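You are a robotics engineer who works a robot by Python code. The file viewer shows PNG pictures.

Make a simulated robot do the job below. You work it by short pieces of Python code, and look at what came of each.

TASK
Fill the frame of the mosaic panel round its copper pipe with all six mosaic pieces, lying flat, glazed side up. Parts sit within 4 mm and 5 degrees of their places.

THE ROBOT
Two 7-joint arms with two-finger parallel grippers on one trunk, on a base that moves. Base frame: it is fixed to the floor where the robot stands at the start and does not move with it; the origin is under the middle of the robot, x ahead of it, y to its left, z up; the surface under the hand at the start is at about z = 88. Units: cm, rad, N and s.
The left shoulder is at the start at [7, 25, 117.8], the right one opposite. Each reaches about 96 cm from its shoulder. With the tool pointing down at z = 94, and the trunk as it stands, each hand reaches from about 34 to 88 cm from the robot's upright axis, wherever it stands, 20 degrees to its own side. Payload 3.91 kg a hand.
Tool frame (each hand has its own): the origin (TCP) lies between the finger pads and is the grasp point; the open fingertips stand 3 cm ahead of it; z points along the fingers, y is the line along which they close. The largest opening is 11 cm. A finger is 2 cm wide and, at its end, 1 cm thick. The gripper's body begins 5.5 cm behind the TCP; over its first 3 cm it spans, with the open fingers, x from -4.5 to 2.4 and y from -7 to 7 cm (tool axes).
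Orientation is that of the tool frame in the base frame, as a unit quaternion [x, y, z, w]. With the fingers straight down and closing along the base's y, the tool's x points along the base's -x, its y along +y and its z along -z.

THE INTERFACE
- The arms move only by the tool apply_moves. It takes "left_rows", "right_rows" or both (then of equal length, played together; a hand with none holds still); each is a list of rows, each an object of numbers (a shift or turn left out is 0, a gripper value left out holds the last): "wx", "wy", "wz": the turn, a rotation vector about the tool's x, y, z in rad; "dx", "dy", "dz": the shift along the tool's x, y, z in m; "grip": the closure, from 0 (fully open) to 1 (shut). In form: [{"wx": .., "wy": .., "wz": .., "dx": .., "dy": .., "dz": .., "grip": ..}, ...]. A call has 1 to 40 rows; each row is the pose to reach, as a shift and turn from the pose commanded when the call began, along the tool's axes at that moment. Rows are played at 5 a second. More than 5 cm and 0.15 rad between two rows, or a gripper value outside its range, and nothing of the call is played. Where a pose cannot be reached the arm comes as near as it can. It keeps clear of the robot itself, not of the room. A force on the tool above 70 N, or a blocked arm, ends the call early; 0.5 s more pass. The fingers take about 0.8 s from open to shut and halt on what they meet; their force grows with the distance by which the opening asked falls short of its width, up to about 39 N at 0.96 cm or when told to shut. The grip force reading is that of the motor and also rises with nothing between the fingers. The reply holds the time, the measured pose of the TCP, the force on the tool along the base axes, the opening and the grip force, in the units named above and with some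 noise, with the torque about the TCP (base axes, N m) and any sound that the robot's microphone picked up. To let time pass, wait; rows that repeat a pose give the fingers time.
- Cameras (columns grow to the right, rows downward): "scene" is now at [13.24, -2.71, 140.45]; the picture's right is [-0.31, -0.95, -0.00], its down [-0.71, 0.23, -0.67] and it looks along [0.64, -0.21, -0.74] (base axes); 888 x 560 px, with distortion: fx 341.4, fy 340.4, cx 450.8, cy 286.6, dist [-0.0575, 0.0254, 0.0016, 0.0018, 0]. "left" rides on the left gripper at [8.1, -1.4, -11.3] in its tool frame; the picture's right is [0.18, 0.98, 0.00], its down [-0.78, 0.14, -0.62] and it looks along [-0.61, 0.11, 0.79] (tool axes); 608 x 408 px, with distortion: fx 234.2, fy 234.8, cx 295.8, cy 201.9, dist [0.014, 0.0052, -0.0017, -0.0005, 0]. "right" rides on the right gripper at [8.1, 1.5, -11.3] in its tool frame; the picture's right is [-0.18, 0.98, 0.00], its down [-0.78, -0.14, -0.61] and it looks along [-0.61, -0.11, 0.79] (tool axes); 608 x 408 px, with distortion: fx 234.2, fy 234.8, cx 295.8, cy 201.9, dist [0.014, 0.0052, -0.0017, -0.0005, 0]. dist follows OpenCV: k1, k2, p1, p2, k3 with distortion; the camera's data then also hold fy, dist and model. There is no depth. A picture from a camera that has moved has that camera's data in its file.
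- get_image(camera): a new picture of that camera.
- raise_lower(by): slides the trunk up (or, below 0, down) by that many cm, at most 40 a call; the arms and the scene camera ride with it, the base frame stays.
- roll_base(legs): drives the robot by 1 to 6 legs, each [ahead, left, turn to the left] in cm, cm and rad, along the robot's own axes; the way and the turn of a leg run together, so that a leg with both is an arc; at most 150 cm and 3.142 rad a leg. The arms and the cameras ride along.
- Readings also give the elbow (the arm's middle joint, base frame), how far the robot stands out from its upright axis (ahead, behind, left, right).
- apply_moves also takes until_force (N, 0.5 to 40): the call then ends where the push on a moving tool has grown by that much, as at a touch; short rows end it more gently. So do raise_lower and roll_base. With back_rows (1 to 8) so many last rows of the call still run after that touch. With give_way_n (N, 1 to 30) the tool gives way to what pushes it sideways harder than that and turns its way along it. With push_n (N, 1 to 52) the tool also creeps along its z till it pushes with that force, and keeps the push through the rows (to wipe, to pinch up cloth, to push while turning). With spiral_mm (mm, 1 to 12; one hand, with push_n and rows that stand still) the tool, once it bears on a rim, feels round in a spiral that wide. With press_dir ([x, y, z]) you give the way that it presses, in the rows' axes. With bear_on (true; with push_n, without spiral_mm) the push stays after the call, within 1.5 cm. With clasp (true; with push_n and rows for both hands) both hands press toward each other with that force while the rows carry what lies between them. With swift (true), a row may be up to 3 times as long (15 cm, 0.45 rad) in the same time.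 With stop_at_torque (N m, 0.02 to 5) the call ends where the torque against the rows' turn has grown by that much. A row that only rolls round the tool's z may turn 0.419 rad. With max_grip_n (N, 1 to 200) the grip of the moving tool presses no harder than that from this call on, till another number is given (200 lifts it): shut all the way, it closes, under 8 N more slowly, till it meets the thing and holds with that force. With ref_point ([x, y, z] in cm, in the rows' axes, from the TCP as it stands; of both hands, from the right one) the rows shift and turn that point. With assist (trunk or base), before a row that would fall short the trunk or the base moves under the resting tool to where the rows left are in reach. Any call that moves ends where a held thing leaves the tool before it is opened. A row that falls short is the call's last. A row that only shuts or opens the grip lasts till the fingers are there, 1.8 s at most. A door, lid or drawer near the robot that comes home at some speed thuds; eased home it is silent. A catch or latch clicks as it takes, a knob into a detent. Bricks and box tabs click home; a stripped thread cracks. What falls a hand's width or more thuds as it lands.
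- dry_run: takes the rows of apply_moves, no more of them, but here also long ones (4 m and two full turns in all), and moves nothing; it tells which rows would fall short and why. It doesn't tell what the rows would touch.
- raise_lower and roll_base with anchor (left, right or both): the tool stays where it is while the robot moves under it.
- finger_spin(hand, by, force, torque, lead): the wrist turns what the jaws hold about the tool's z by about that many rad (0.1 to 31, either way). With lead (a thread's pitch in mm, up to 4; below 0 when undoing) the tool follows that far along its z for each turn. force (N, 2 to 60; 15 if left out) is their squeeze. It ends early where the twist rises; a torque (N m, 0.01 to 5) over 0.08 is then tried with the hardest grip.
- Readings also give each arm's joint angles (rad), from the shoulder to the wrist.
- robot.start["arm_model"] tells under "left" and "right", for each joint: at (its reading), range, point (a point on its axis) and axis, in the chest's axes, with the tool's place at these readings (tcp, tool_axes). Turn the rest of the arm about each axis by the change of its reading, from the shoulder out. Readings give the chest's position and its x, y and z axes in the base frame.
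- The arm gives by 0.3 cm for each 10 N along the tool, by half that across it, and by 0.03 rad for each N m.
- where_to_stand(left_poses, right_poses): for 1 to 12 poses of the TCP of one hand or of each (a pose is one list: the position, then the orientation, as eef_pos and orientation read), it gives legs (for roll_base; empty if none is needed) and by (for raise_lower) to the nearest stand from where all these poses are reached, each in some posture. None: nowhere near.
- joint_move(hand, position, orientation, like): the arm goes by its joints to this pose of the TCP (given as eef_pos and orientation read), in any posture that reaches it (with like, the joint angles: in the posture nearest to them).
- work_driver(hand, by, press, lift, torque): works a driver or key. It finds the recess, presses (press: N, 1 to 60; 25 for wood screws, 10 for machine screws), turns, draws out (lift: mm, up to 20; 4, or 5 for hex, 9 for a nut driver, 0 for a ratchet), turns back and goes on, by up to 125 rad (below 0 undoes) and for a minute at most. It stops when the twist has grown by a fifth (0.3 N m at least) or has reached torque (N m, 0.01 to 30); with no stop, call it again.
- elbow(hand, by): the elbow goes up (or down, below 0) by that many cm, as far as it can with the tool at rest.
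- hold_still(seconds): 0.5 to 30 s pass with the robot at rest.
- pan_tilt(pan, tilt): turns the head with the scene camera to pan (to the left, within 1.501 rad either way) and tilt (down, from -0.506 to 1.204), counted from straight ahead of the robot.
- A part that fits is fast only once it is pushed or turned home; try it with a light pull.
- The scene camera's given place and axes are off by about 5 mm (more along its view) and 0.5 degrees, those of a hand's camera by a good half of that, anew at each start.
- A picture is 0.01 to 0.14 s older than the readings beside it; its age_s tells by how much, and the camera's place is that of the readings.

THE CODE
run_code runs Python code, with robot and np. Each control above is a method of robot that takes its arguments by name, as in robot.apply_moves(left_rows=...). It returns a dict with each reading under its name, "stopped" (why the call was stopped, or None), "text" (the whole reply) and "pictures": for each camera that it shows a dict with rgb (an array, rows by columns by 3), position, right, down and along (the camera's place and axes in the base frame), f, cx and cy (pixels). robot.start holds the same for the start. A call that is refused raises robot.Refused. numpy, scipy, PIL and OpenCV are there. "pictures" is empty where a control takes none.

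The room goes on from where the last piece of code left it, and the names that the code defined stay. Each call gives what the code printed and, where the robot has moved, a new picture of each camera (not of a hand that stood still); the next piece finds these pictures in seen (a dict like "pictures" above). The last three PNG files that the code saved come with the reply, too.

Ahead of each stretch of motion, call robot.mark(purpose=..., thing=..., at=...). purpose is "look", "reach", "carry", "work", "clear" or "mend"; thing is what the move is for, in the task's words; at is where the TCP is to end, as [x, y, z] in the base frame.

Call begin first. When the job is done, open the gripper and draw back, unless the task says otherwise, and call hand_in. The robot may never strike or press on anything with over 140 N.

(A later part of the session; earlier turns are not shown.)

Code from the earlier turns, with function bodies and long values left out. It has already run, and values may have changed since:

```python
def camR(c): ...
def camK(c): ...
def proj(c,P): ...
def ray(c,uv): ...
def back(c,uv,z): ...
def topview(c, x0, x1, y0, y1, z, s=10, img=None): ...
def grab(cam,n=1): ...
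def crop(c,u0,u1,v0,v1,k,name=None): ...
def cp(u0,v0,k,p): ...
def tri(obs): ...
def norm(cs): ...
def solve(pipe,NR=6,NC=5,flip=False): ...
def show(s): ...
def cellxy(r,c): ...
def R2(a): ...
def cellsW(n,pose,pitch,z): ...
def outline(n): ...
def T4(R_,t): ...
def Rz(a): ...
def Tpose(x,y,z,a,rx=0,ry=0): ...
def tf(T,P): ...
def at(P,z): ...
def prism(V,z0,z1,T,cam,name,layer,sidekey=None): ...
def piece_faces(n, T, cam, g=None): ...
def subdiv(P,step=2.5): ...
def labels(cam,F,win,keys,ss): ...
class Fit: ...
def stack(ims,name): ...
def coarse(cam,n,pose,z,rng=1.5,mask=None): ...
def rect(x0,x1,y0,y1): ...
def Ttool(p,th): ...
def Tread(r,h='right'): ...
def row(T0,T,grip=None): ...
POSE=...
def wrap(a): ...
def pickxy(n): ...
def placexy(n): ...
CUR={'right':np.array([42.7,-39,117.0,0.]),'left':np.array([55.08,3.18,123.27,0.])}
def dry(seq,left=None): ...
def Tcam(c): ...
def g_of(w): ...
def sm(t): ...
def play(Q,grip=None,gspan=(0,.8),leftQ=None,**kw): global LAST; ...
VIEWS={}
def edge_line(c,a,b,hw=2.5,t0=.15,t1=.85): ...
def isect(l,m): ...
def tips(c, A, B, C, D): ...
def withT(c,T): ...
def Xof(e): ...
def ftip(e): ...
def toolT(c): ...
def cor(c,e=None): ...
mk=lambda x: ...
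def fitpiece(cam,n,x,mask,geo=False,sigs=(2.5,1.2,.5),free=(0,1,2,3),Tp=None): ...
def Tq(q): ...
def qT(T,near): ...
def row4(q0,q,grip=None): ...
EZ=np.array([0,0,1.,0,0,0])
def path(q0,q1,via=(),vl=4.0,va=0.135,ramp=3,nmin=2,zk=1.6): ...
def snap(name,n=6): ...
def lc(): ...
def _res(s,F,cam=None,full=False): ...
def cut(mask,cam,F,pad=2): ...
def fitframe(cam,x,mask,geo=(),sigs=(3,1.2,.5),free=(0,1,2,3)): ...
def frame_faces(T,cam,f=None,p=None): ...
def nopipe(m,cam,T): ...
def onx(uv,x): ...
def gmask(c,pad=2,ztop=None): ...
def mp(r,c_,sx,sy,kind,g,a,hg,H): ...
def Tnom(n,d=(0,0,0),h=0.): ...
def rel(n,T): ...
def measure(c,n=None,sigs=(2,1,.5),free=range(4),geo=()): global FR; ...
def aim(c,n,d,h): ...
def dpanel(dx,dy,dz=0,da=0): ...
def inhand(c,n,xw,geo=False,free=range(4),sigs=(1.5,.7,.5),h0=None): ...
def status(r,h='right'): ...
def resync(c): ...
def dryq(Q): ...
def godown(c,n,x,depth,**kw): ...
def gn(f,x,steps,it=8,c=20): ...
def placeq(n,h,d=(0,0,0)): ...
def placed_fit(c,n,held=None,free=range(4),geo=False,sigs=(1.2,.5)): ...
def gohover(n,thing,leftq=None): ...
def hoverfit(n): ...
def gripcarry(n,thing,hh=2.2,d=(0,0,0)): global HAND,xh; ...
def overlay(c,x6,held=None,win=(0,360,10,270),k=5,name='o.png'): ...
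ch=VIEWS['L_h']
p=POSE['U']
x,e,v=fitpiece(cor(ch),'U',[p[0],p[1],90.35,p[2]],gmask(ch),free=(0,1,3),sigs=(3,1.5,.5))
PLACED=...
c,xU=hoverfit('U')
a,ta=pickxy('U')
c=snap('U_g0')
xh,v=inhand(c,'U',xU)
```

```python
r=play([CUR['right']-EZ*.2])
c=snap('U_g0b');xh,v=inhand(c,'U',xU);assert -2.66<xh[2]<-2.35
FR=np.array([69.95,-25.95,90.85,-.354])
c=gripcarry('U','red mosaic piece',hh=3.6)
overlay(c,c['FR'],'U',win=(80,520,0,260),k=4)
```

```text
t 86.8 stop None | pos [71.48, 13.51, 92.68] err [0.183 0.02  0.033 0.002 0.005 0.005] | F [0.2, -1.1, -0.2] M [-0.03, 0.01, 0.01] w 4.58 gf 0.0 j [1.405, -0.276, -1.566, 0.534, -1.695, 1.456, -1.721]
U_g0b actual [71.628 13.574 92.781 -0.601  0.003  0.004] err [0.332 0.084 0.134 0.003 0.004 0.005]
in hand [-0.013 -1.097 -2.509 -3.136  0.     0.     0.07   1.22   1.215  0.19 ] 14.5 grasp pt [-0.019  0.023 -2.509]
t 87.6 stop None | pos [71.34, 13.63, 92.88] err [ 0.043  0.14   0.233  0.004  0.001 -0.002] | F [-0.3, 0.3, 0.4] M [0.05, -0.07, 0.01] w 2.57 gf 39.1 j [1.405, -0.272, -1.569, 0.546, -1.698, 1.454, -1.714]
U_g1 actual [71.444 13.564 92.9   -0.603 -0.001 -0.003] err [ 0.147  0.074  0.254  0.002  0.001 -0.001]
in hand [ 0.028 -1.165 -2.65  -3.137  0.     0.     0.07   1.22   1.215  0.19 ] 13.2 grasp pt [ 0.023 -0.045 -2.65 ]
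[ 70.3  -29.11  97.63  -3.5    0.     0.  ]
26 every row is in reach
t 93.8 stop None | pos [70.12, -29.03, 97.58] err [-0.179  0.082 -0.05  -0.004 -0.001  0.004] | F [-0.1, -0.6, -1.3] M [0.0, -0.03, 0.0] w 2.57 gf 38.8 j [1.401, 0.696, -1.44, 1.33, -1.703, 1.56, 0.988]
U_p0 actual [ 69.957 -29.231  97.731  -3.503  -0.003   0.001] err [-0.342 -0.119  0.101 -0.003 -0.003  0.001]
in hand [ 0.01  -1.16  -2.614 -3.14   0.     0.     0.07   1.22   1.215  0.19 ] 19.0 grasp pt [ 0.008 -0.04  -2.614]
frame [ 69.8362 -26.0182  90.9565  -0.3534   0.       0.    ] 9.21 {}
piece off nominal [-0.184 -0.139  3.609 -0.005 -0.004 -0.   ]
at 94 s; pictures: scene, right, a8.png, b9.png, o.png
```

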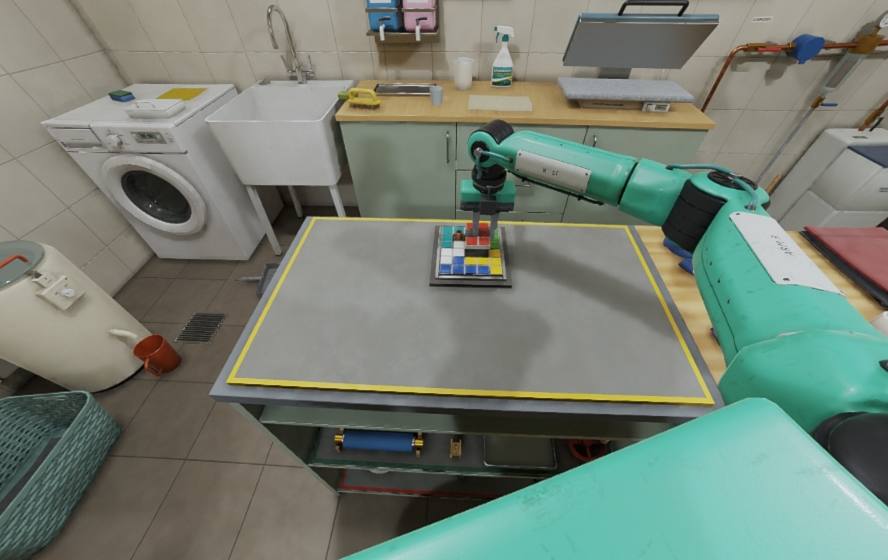

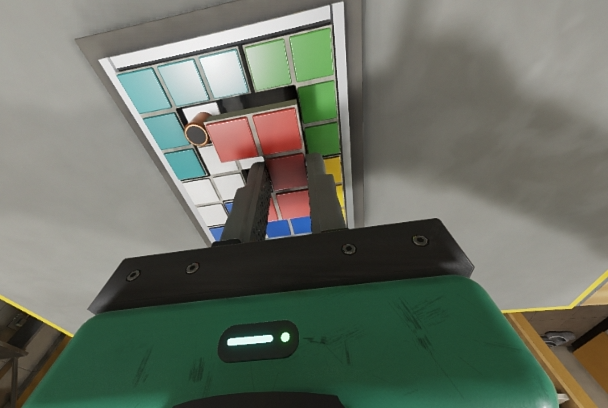

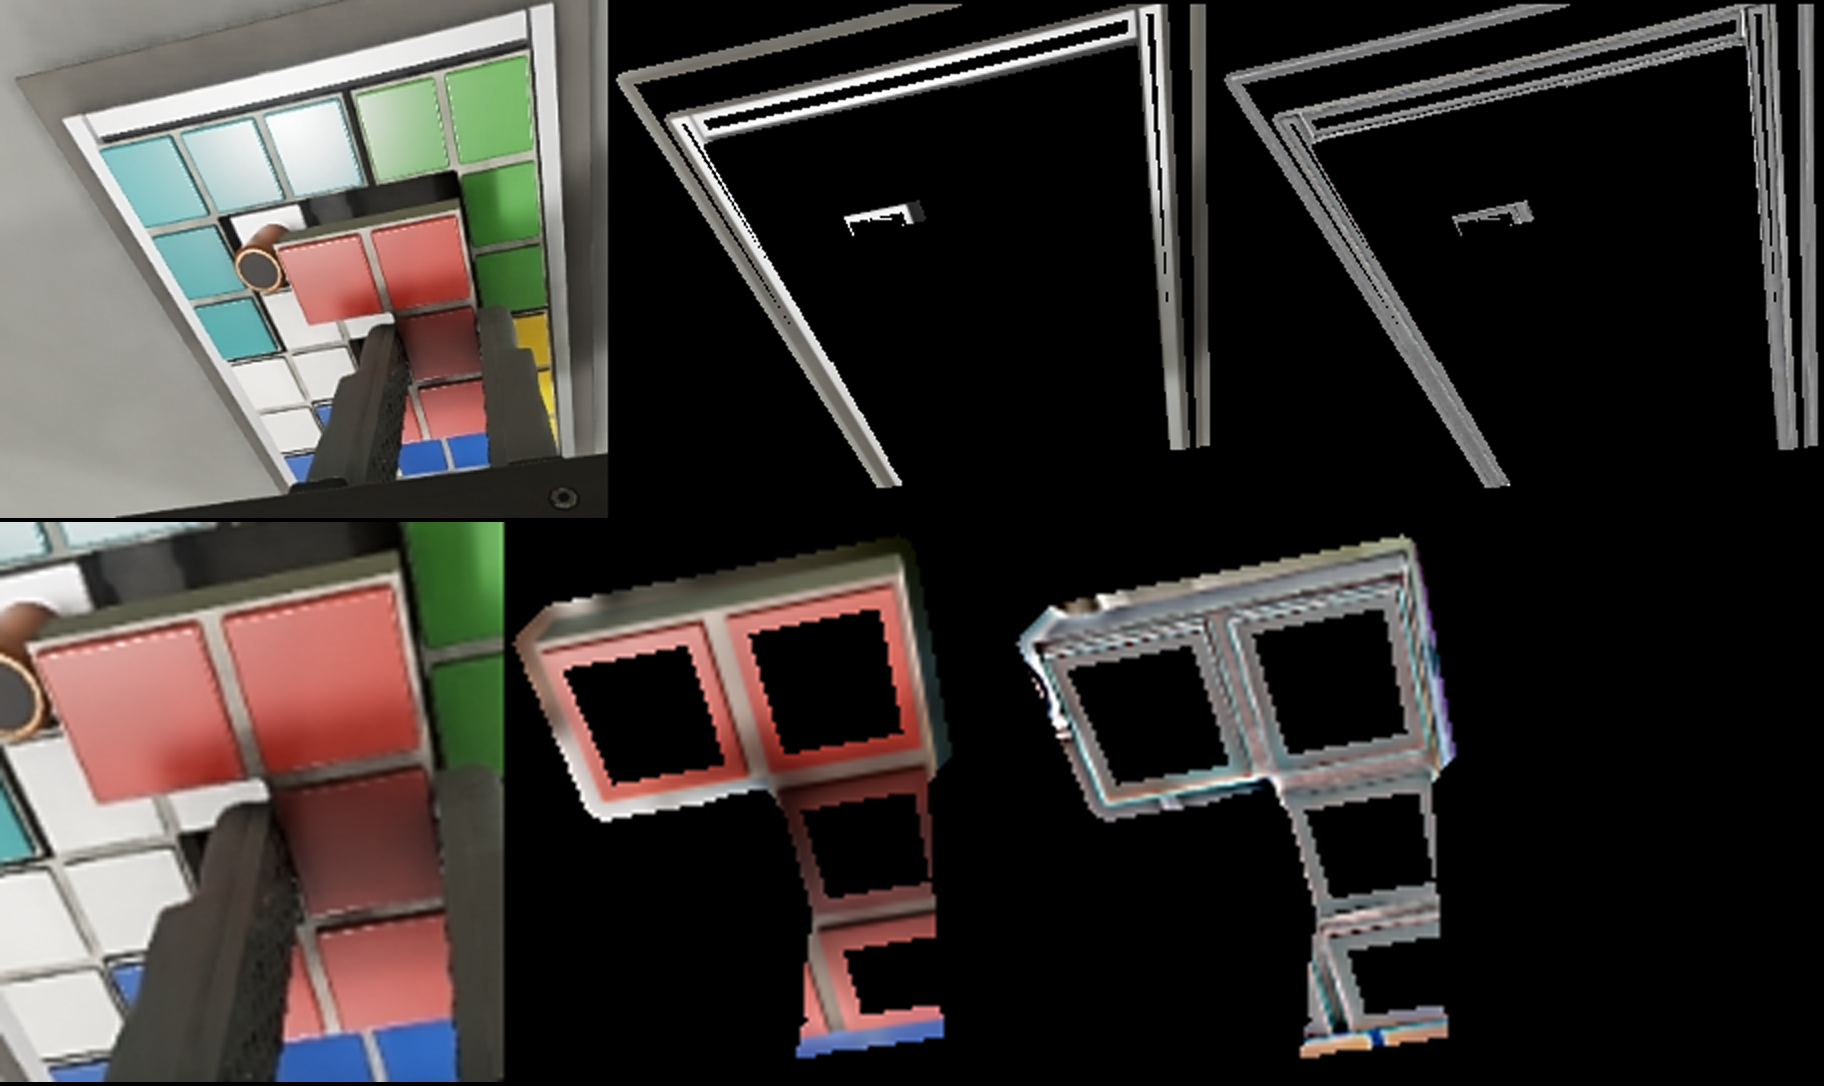

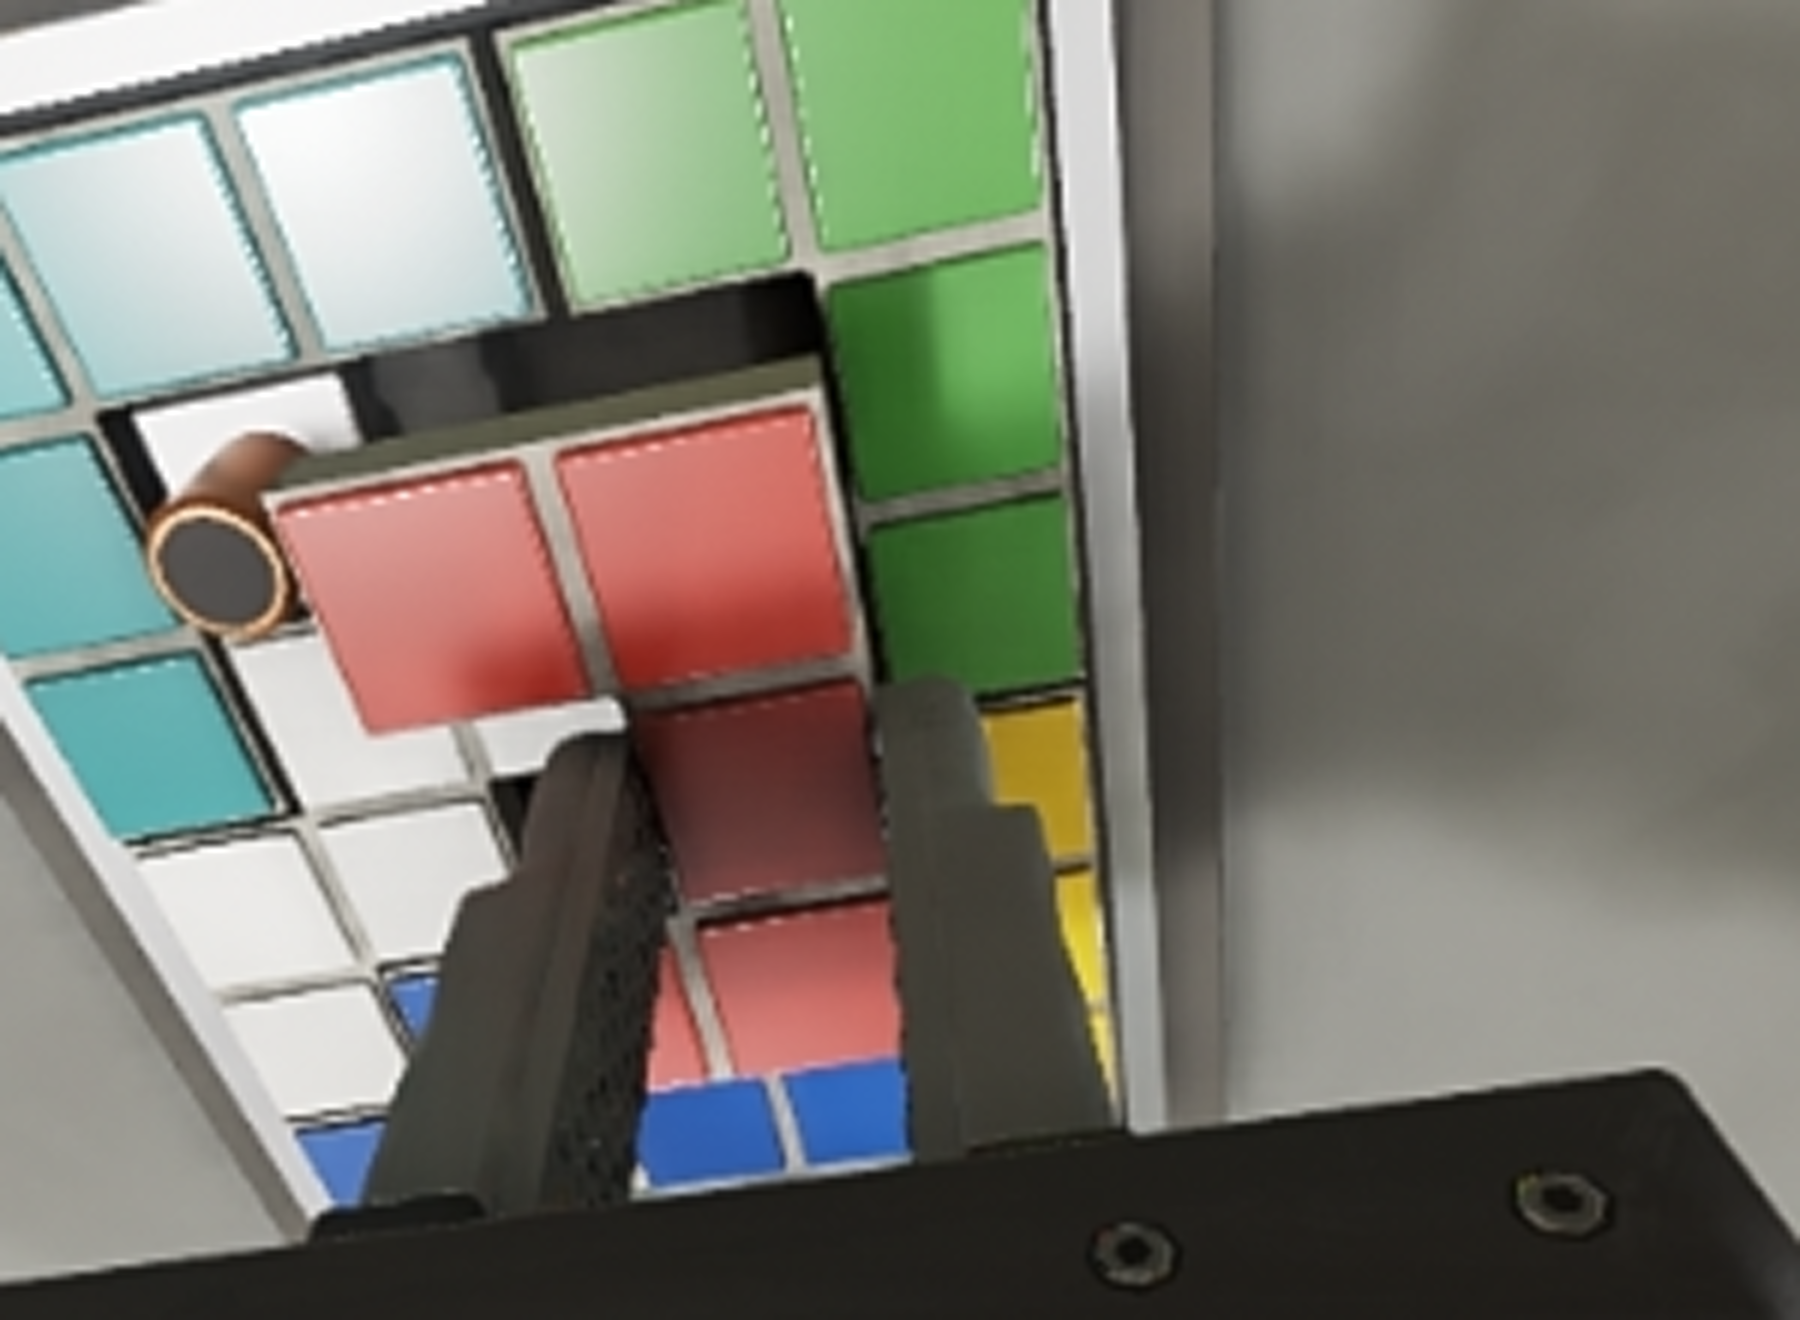

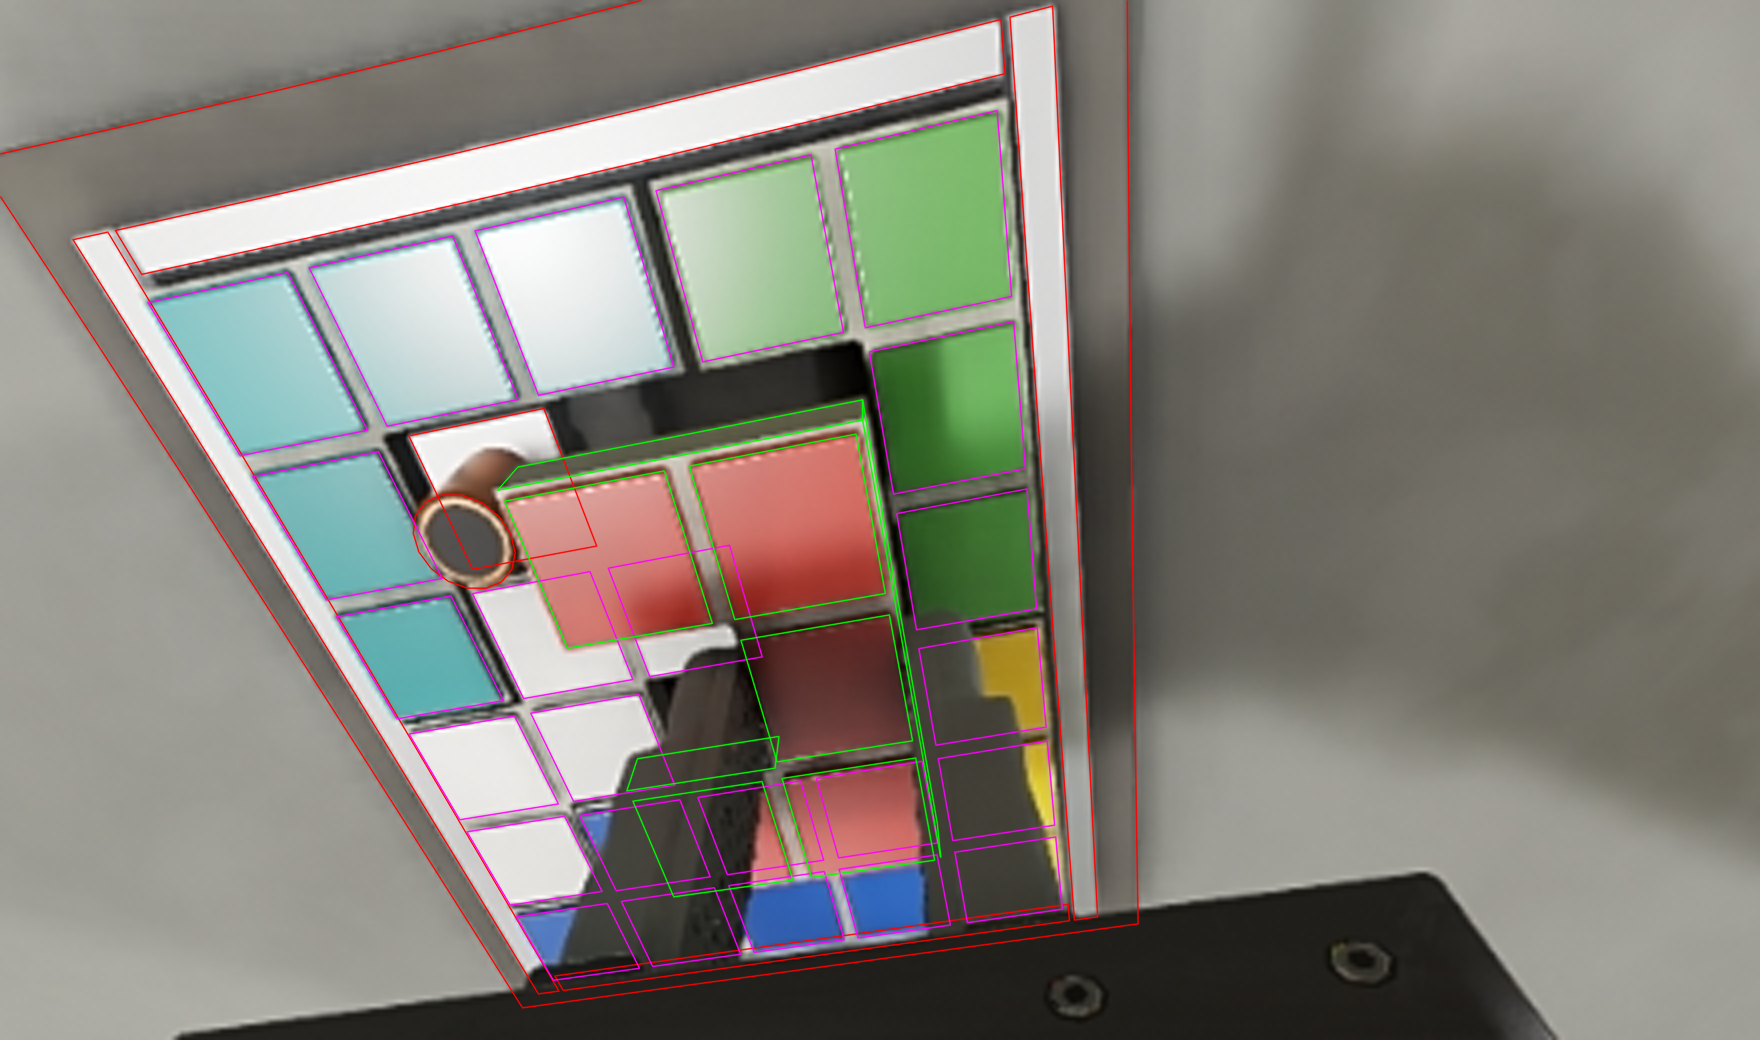

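```python
d=dpanel(.18,.12,0,.005)+np.array([0,0,0,0,.0015,0])
r=play([CUR['right']+d*f-EZ*z for z,f in((.3,.5),(.9,1),(1.55,1),(2.0,1),(2.15,1))])
c=snap('U_p1');v=measure(c,'U',sigs=(1.5,.5));overlay(c,c['FR'],'U',win=(40,440,0,260),k=4)
```

```text
t 95.0 stop None | pos [70.28, -29.01, 95.68] err [-0.229  0.052  0.2   -0.001 -0.001  0.004] | F [0.1, 0.1, -1.0] M [0.04, 0.02, -0.01] w 2.57 gf 39.7 j [1.375, 0.684, -1.449, 1.304, -1.717, 1.529, 0.967]
U_p1 actual [ 70.327 -29.23   95.703  -3.495   0.001   0.004] err [-0.182 -0.168  0.223 -0.001 -0.001  0.004]
frame [ 69.8685 -25.9981  91.0355  -0.3544   0.       0.    ] 8.65 {}
piece off nominal [ 0.12  -0.032  1.505  0.003 -0.001  0.004]
at 95 s; pictures: scene, right, o.png
```

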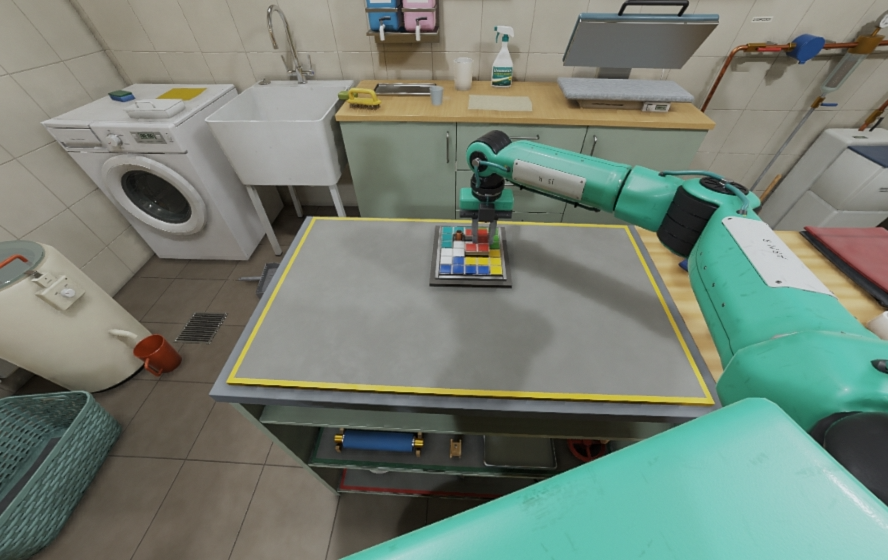

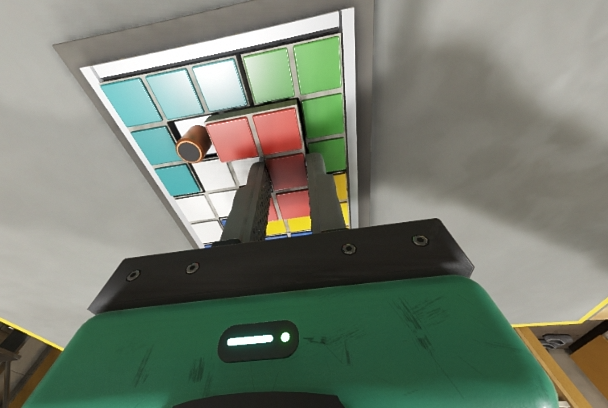

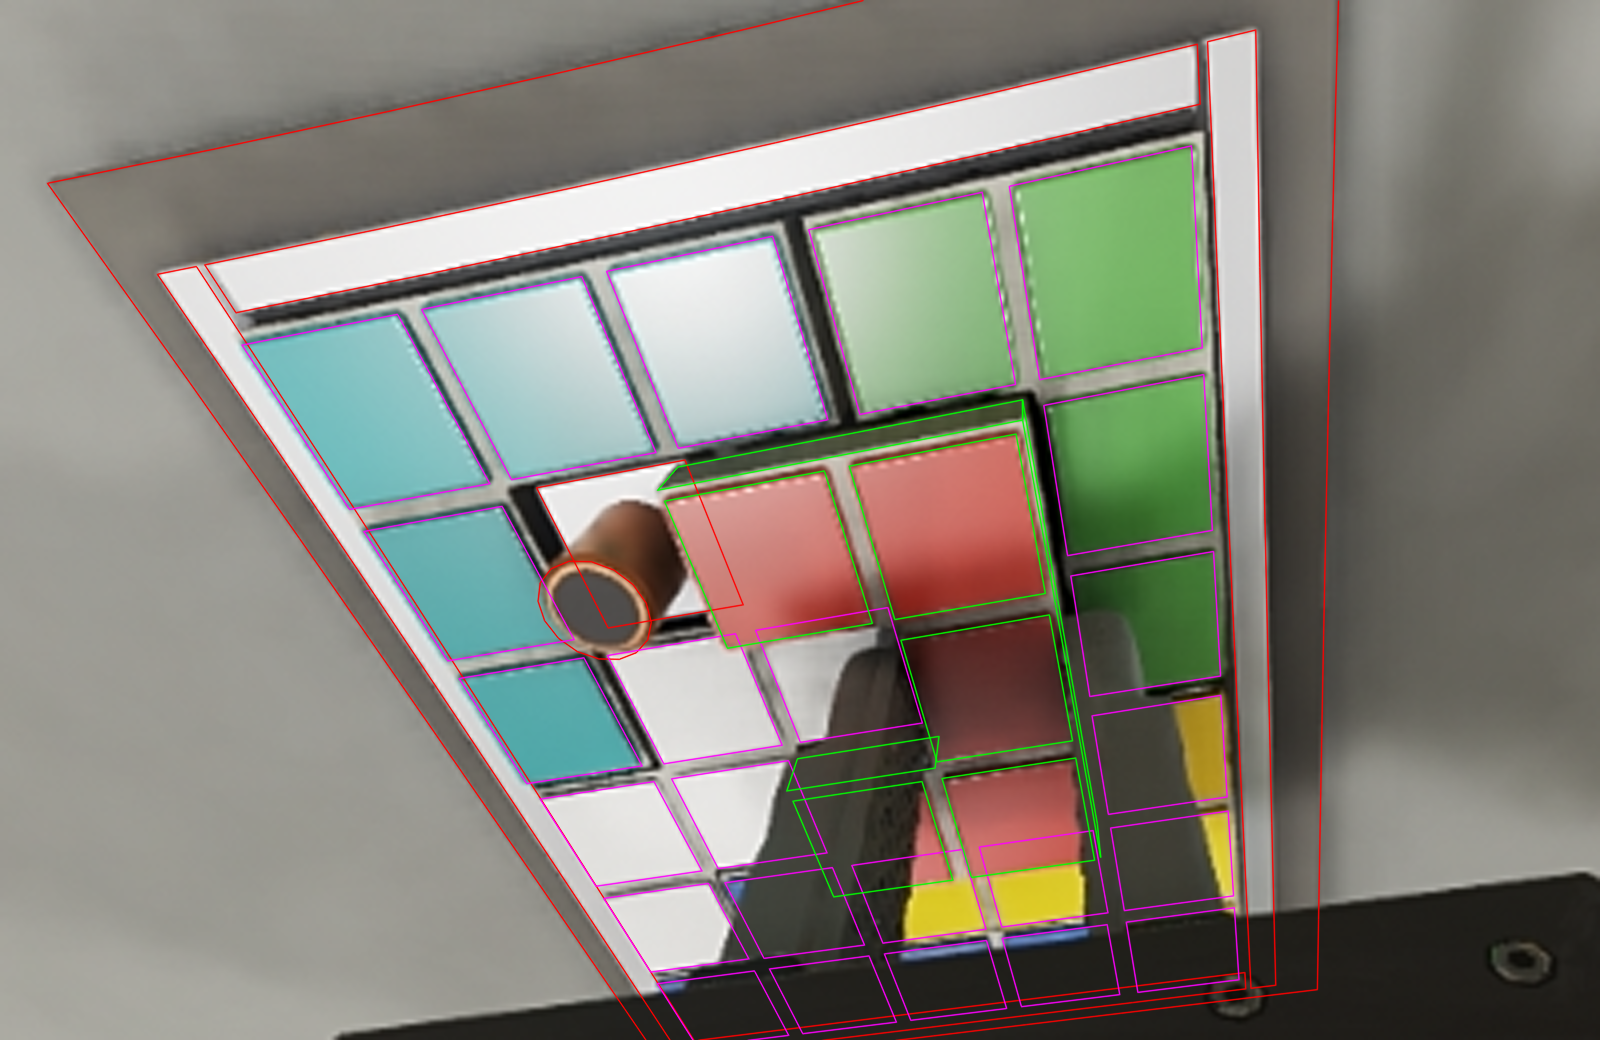

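```python
d=dpanel(-.11,0,0,-.001)
r=play([CUR['right']+d-EZ*z for z in(.08,.3,.55,.75,.88)],until_force=4)
c=snap('U_p2');v=measure(c,'U',sigs=(1.5,.5));overlay(c,c['FR'],'U',win=(40,440,0,260),k=4);crop(c,140,400,60,250,7,'b9.png');
```

```text
t 96.3 stop None | pos [70.24, -29.03, 94.68] err [-0.166 -0.007  0.08   0.    -0.003  0.004] | F [0.4, -0.4, -0.1] M [-0.02, -0.02, 0.02] w 2.57 gf 39.1 j [1.363, 0.684, -1.452, 1.306, -1.723, 1.517, 0.97]
U_p2 actual [ 70.055 -29.153  94.719  -3.494  -0.002   0.004] err [-0.351 -0.129  0.119  0.002 -0.004  0.004]
frame [ 69.7365 -25.9846  90.915   -0.3526   0.       0.    ] 9.32 {}
piece off nominal [-0.035 -0.03   0.638  0.003 -0.003  0.003]
at 96 s; pictures: scene, right, o.png, b9.png
```

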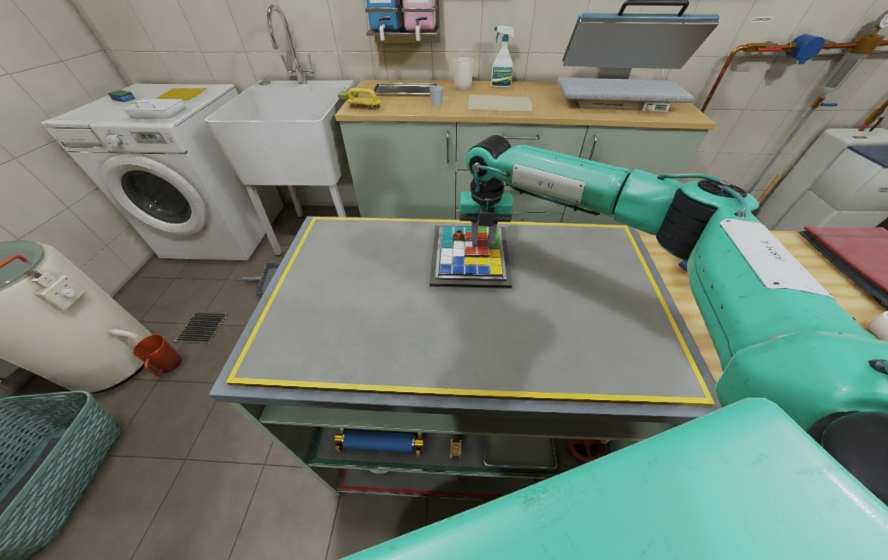

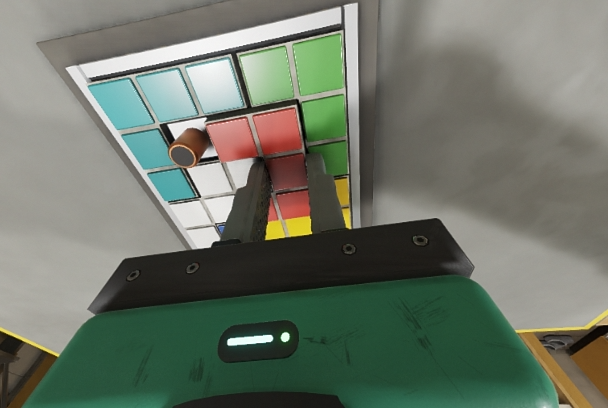

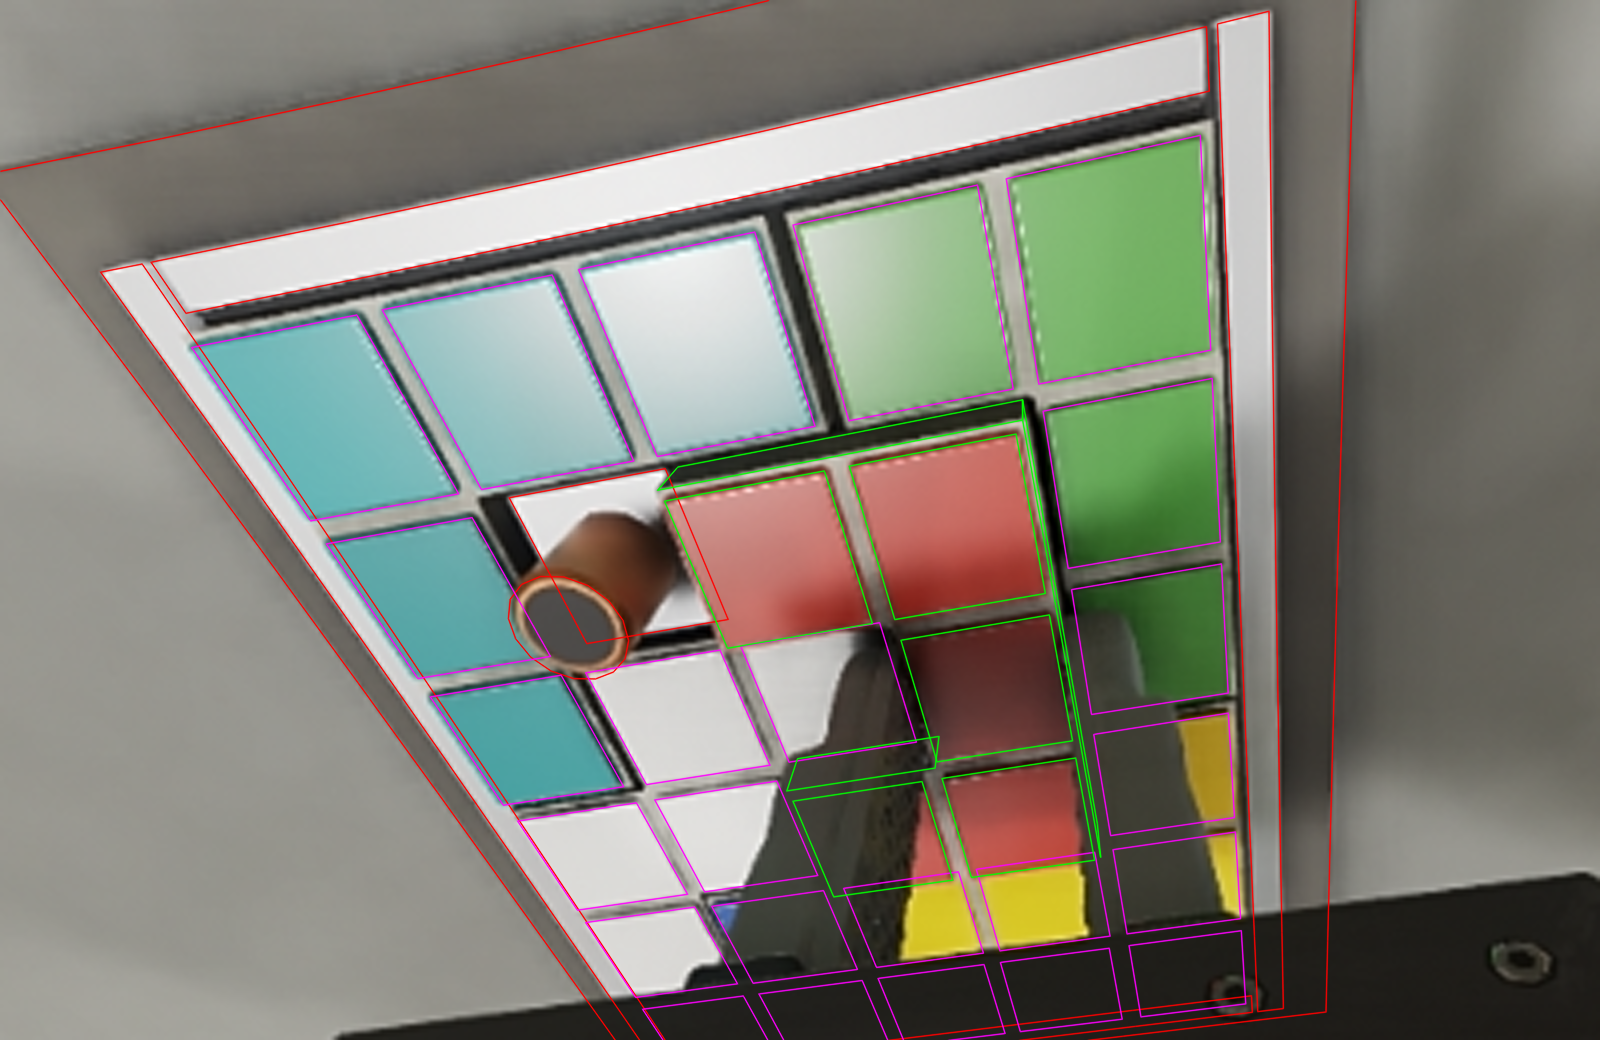

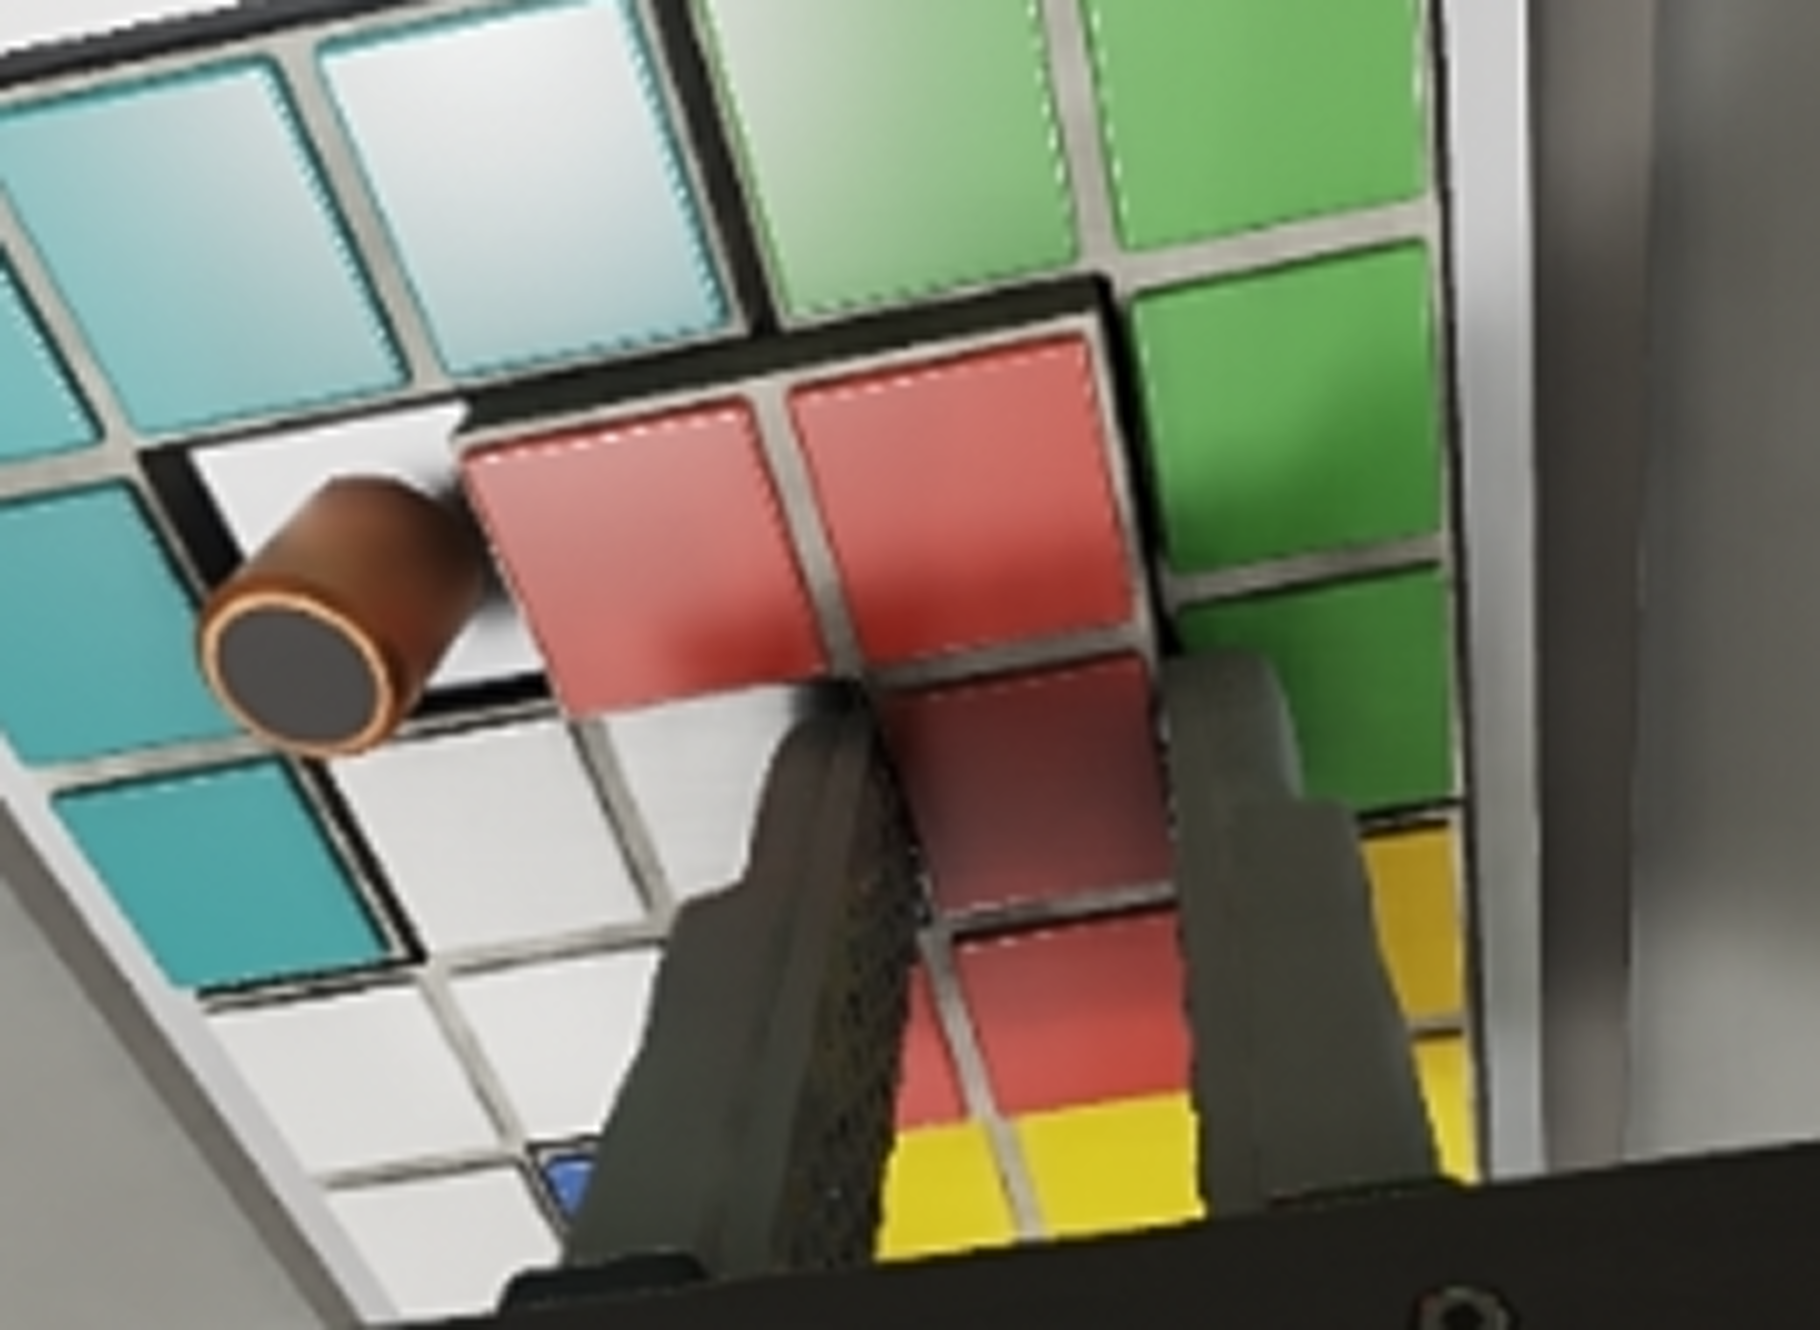

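```python
robot.mark(purpose='clear',thing='red mosaic piece',at=[62.0,-30.0,108.0])
r=play([CUR['right']],g_of(3.4),gspan=(0,1))
c=snap('U_p3');PLACED['U']=Tnom('U',np.array([-.02,-.03,.002]));v=measure(c,sigs=(1.,.5));x,v1=placed_fit(c,'U');overlay(c,c['FR'],win=(40,440,0,260),k=4)
```

```text
t 97.1 stop None | pos [70.23, -29.02, 94.7] err [-0.176  0.003  0.1    0.003  0.003  0.001] | F [0.1, -0.5, -0.9] M [-0.04, 0.0, 0.0] w 3.39 gf 0.0 j [1.361, 0.688, -1.449, 1.307, -1.719, 1.511, 0.967]
U_p3 actual [ 70.045 -29.298  94.873  -3.495   0.006   0.002] err [-0.361 -0.274  0.274  0.001  0.004  0.002]
frame [ 69.7426 -26.1461  91.0601  -0.3541   0.       0.    ] 9.54 {}
U placed off nominal [-0.031  0.028 -0.096 -0.     0.    -0.   ]  14.7
at 97 s; pictures: scene, right, o.png
```

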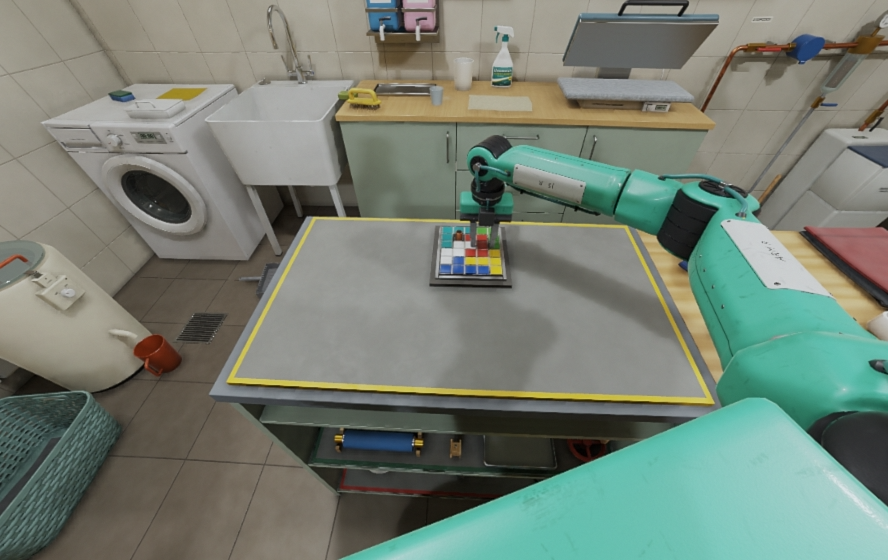

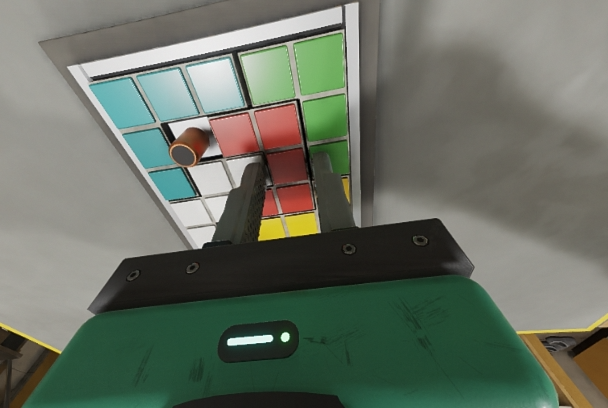

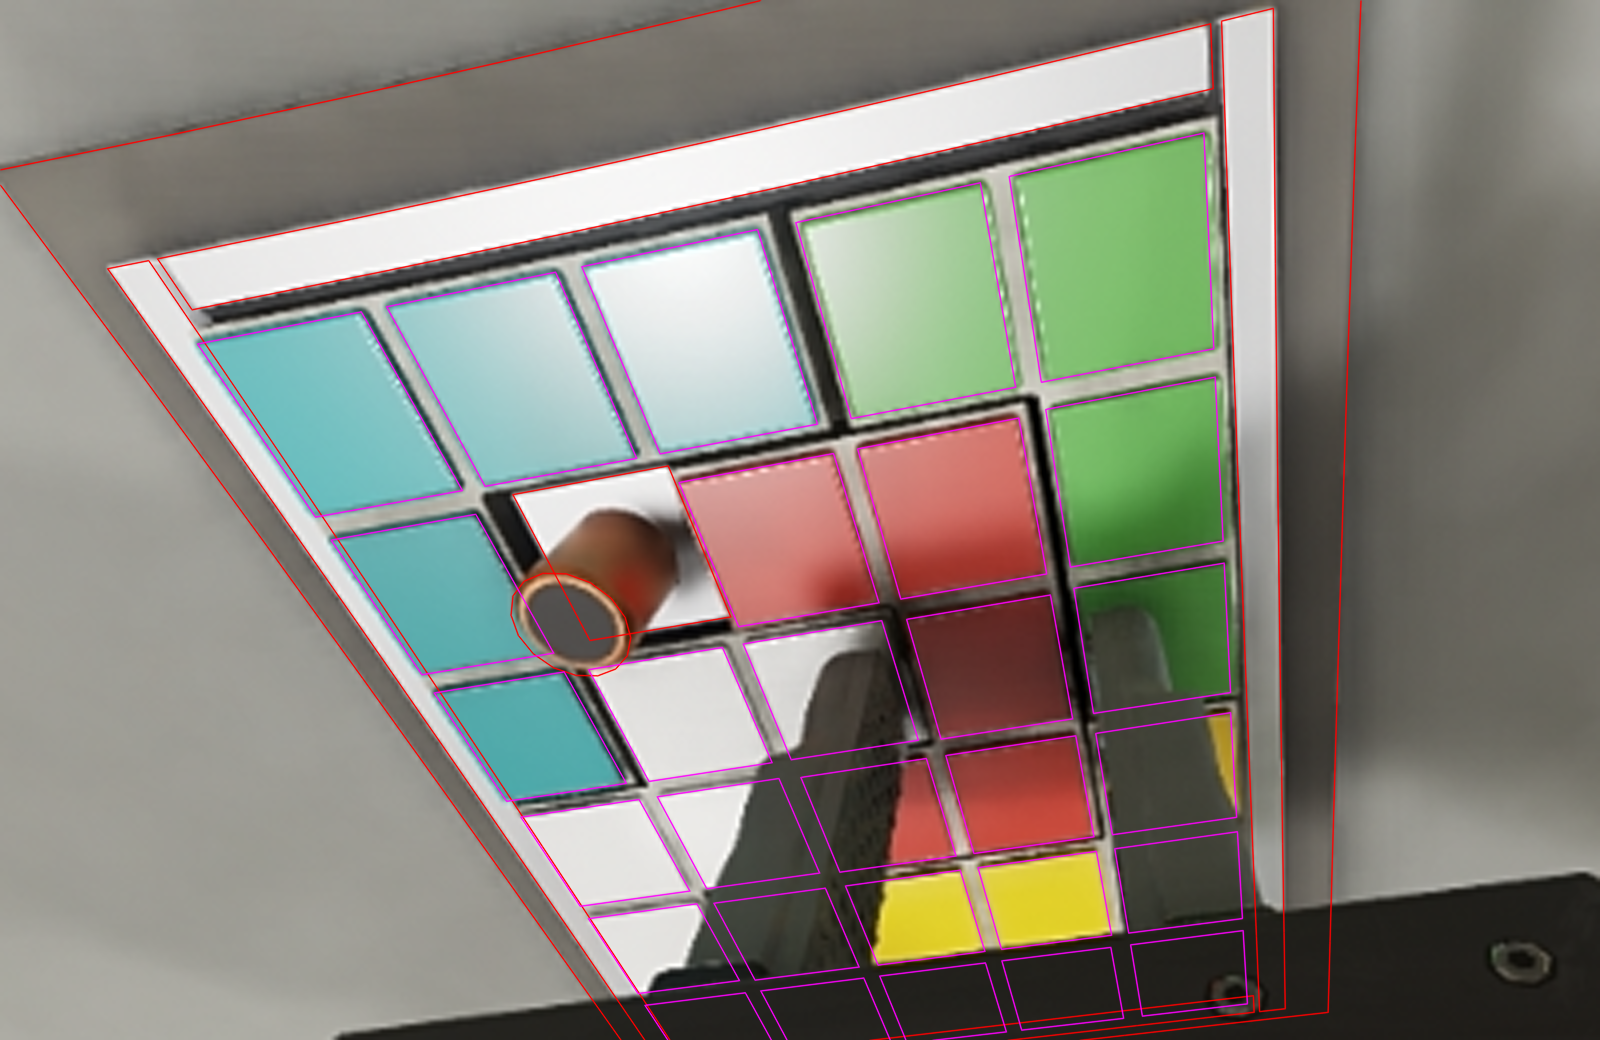

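```python
q=CUR['right']+EZ*15
robot.mark(purpose='clear',thing='red mosaic piece',at=[float(v) for v in q[:3]])
r=play(path(CUR['right'],q),0.0,gspan=(.35,.9))
c=snap('end');v=measure(c,sigs=(2,1.,.5))
for n in 'WVYTLU': placed_fit(c,n,free=(0,1,3))
overlay(c,c['FR'],win=(150,370,0,170),k=7);crop(c,150,370,0,170,7,'b9.png');crop(grab('scene',6),415,530,212,298,10,'s9.png');
```

```text
t 99.4 stop None | pos [70.4, -29.04, 109.65] err [-0.006 -0.017  0.05   0.003  0.    -0.   ] | F [1.1, 0.2, -0.4] M [0.0, 0.02, 0.01] w 10.98 gf 0.1 j [1.553, 0.688, -1.374, 1.321, -1.627, 1.744, 0.983]
end actual [ 70.163 -29.154 109.773  -3.496   0.004  -0.   ] err [-0.243 -0.131  0.174 -0.001  0.003 -0.   ]
frame [ 69.7085 -26.479   92.1884  -0.3546   0.       0.    ] 8.38 {}
W placed off nominal [ 0.423  0.354  0.    -0.004  0.    -0.   ]  15.5
V placed off nominal [ 0.112  0.311  0.     0.006  0.    -0.   ]  18.4
Y placed off nominal [-0.67   0.288  0.     0.003  0.    -0.   ]  18.1
T placed off nominal [ 0.402  0.391  0.     0.     0.    -0.   ]  18.0
L placed off nominal [ 0.127  0.355  0.     0.004  0.    -0.   ]  18.3
U placed off nominal [ 0.304  0.391  0.    -0.003  0.    -0.   ]  18.0
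at 99 s; pictures: scene, right, o.png, b9.png, s9.png
```

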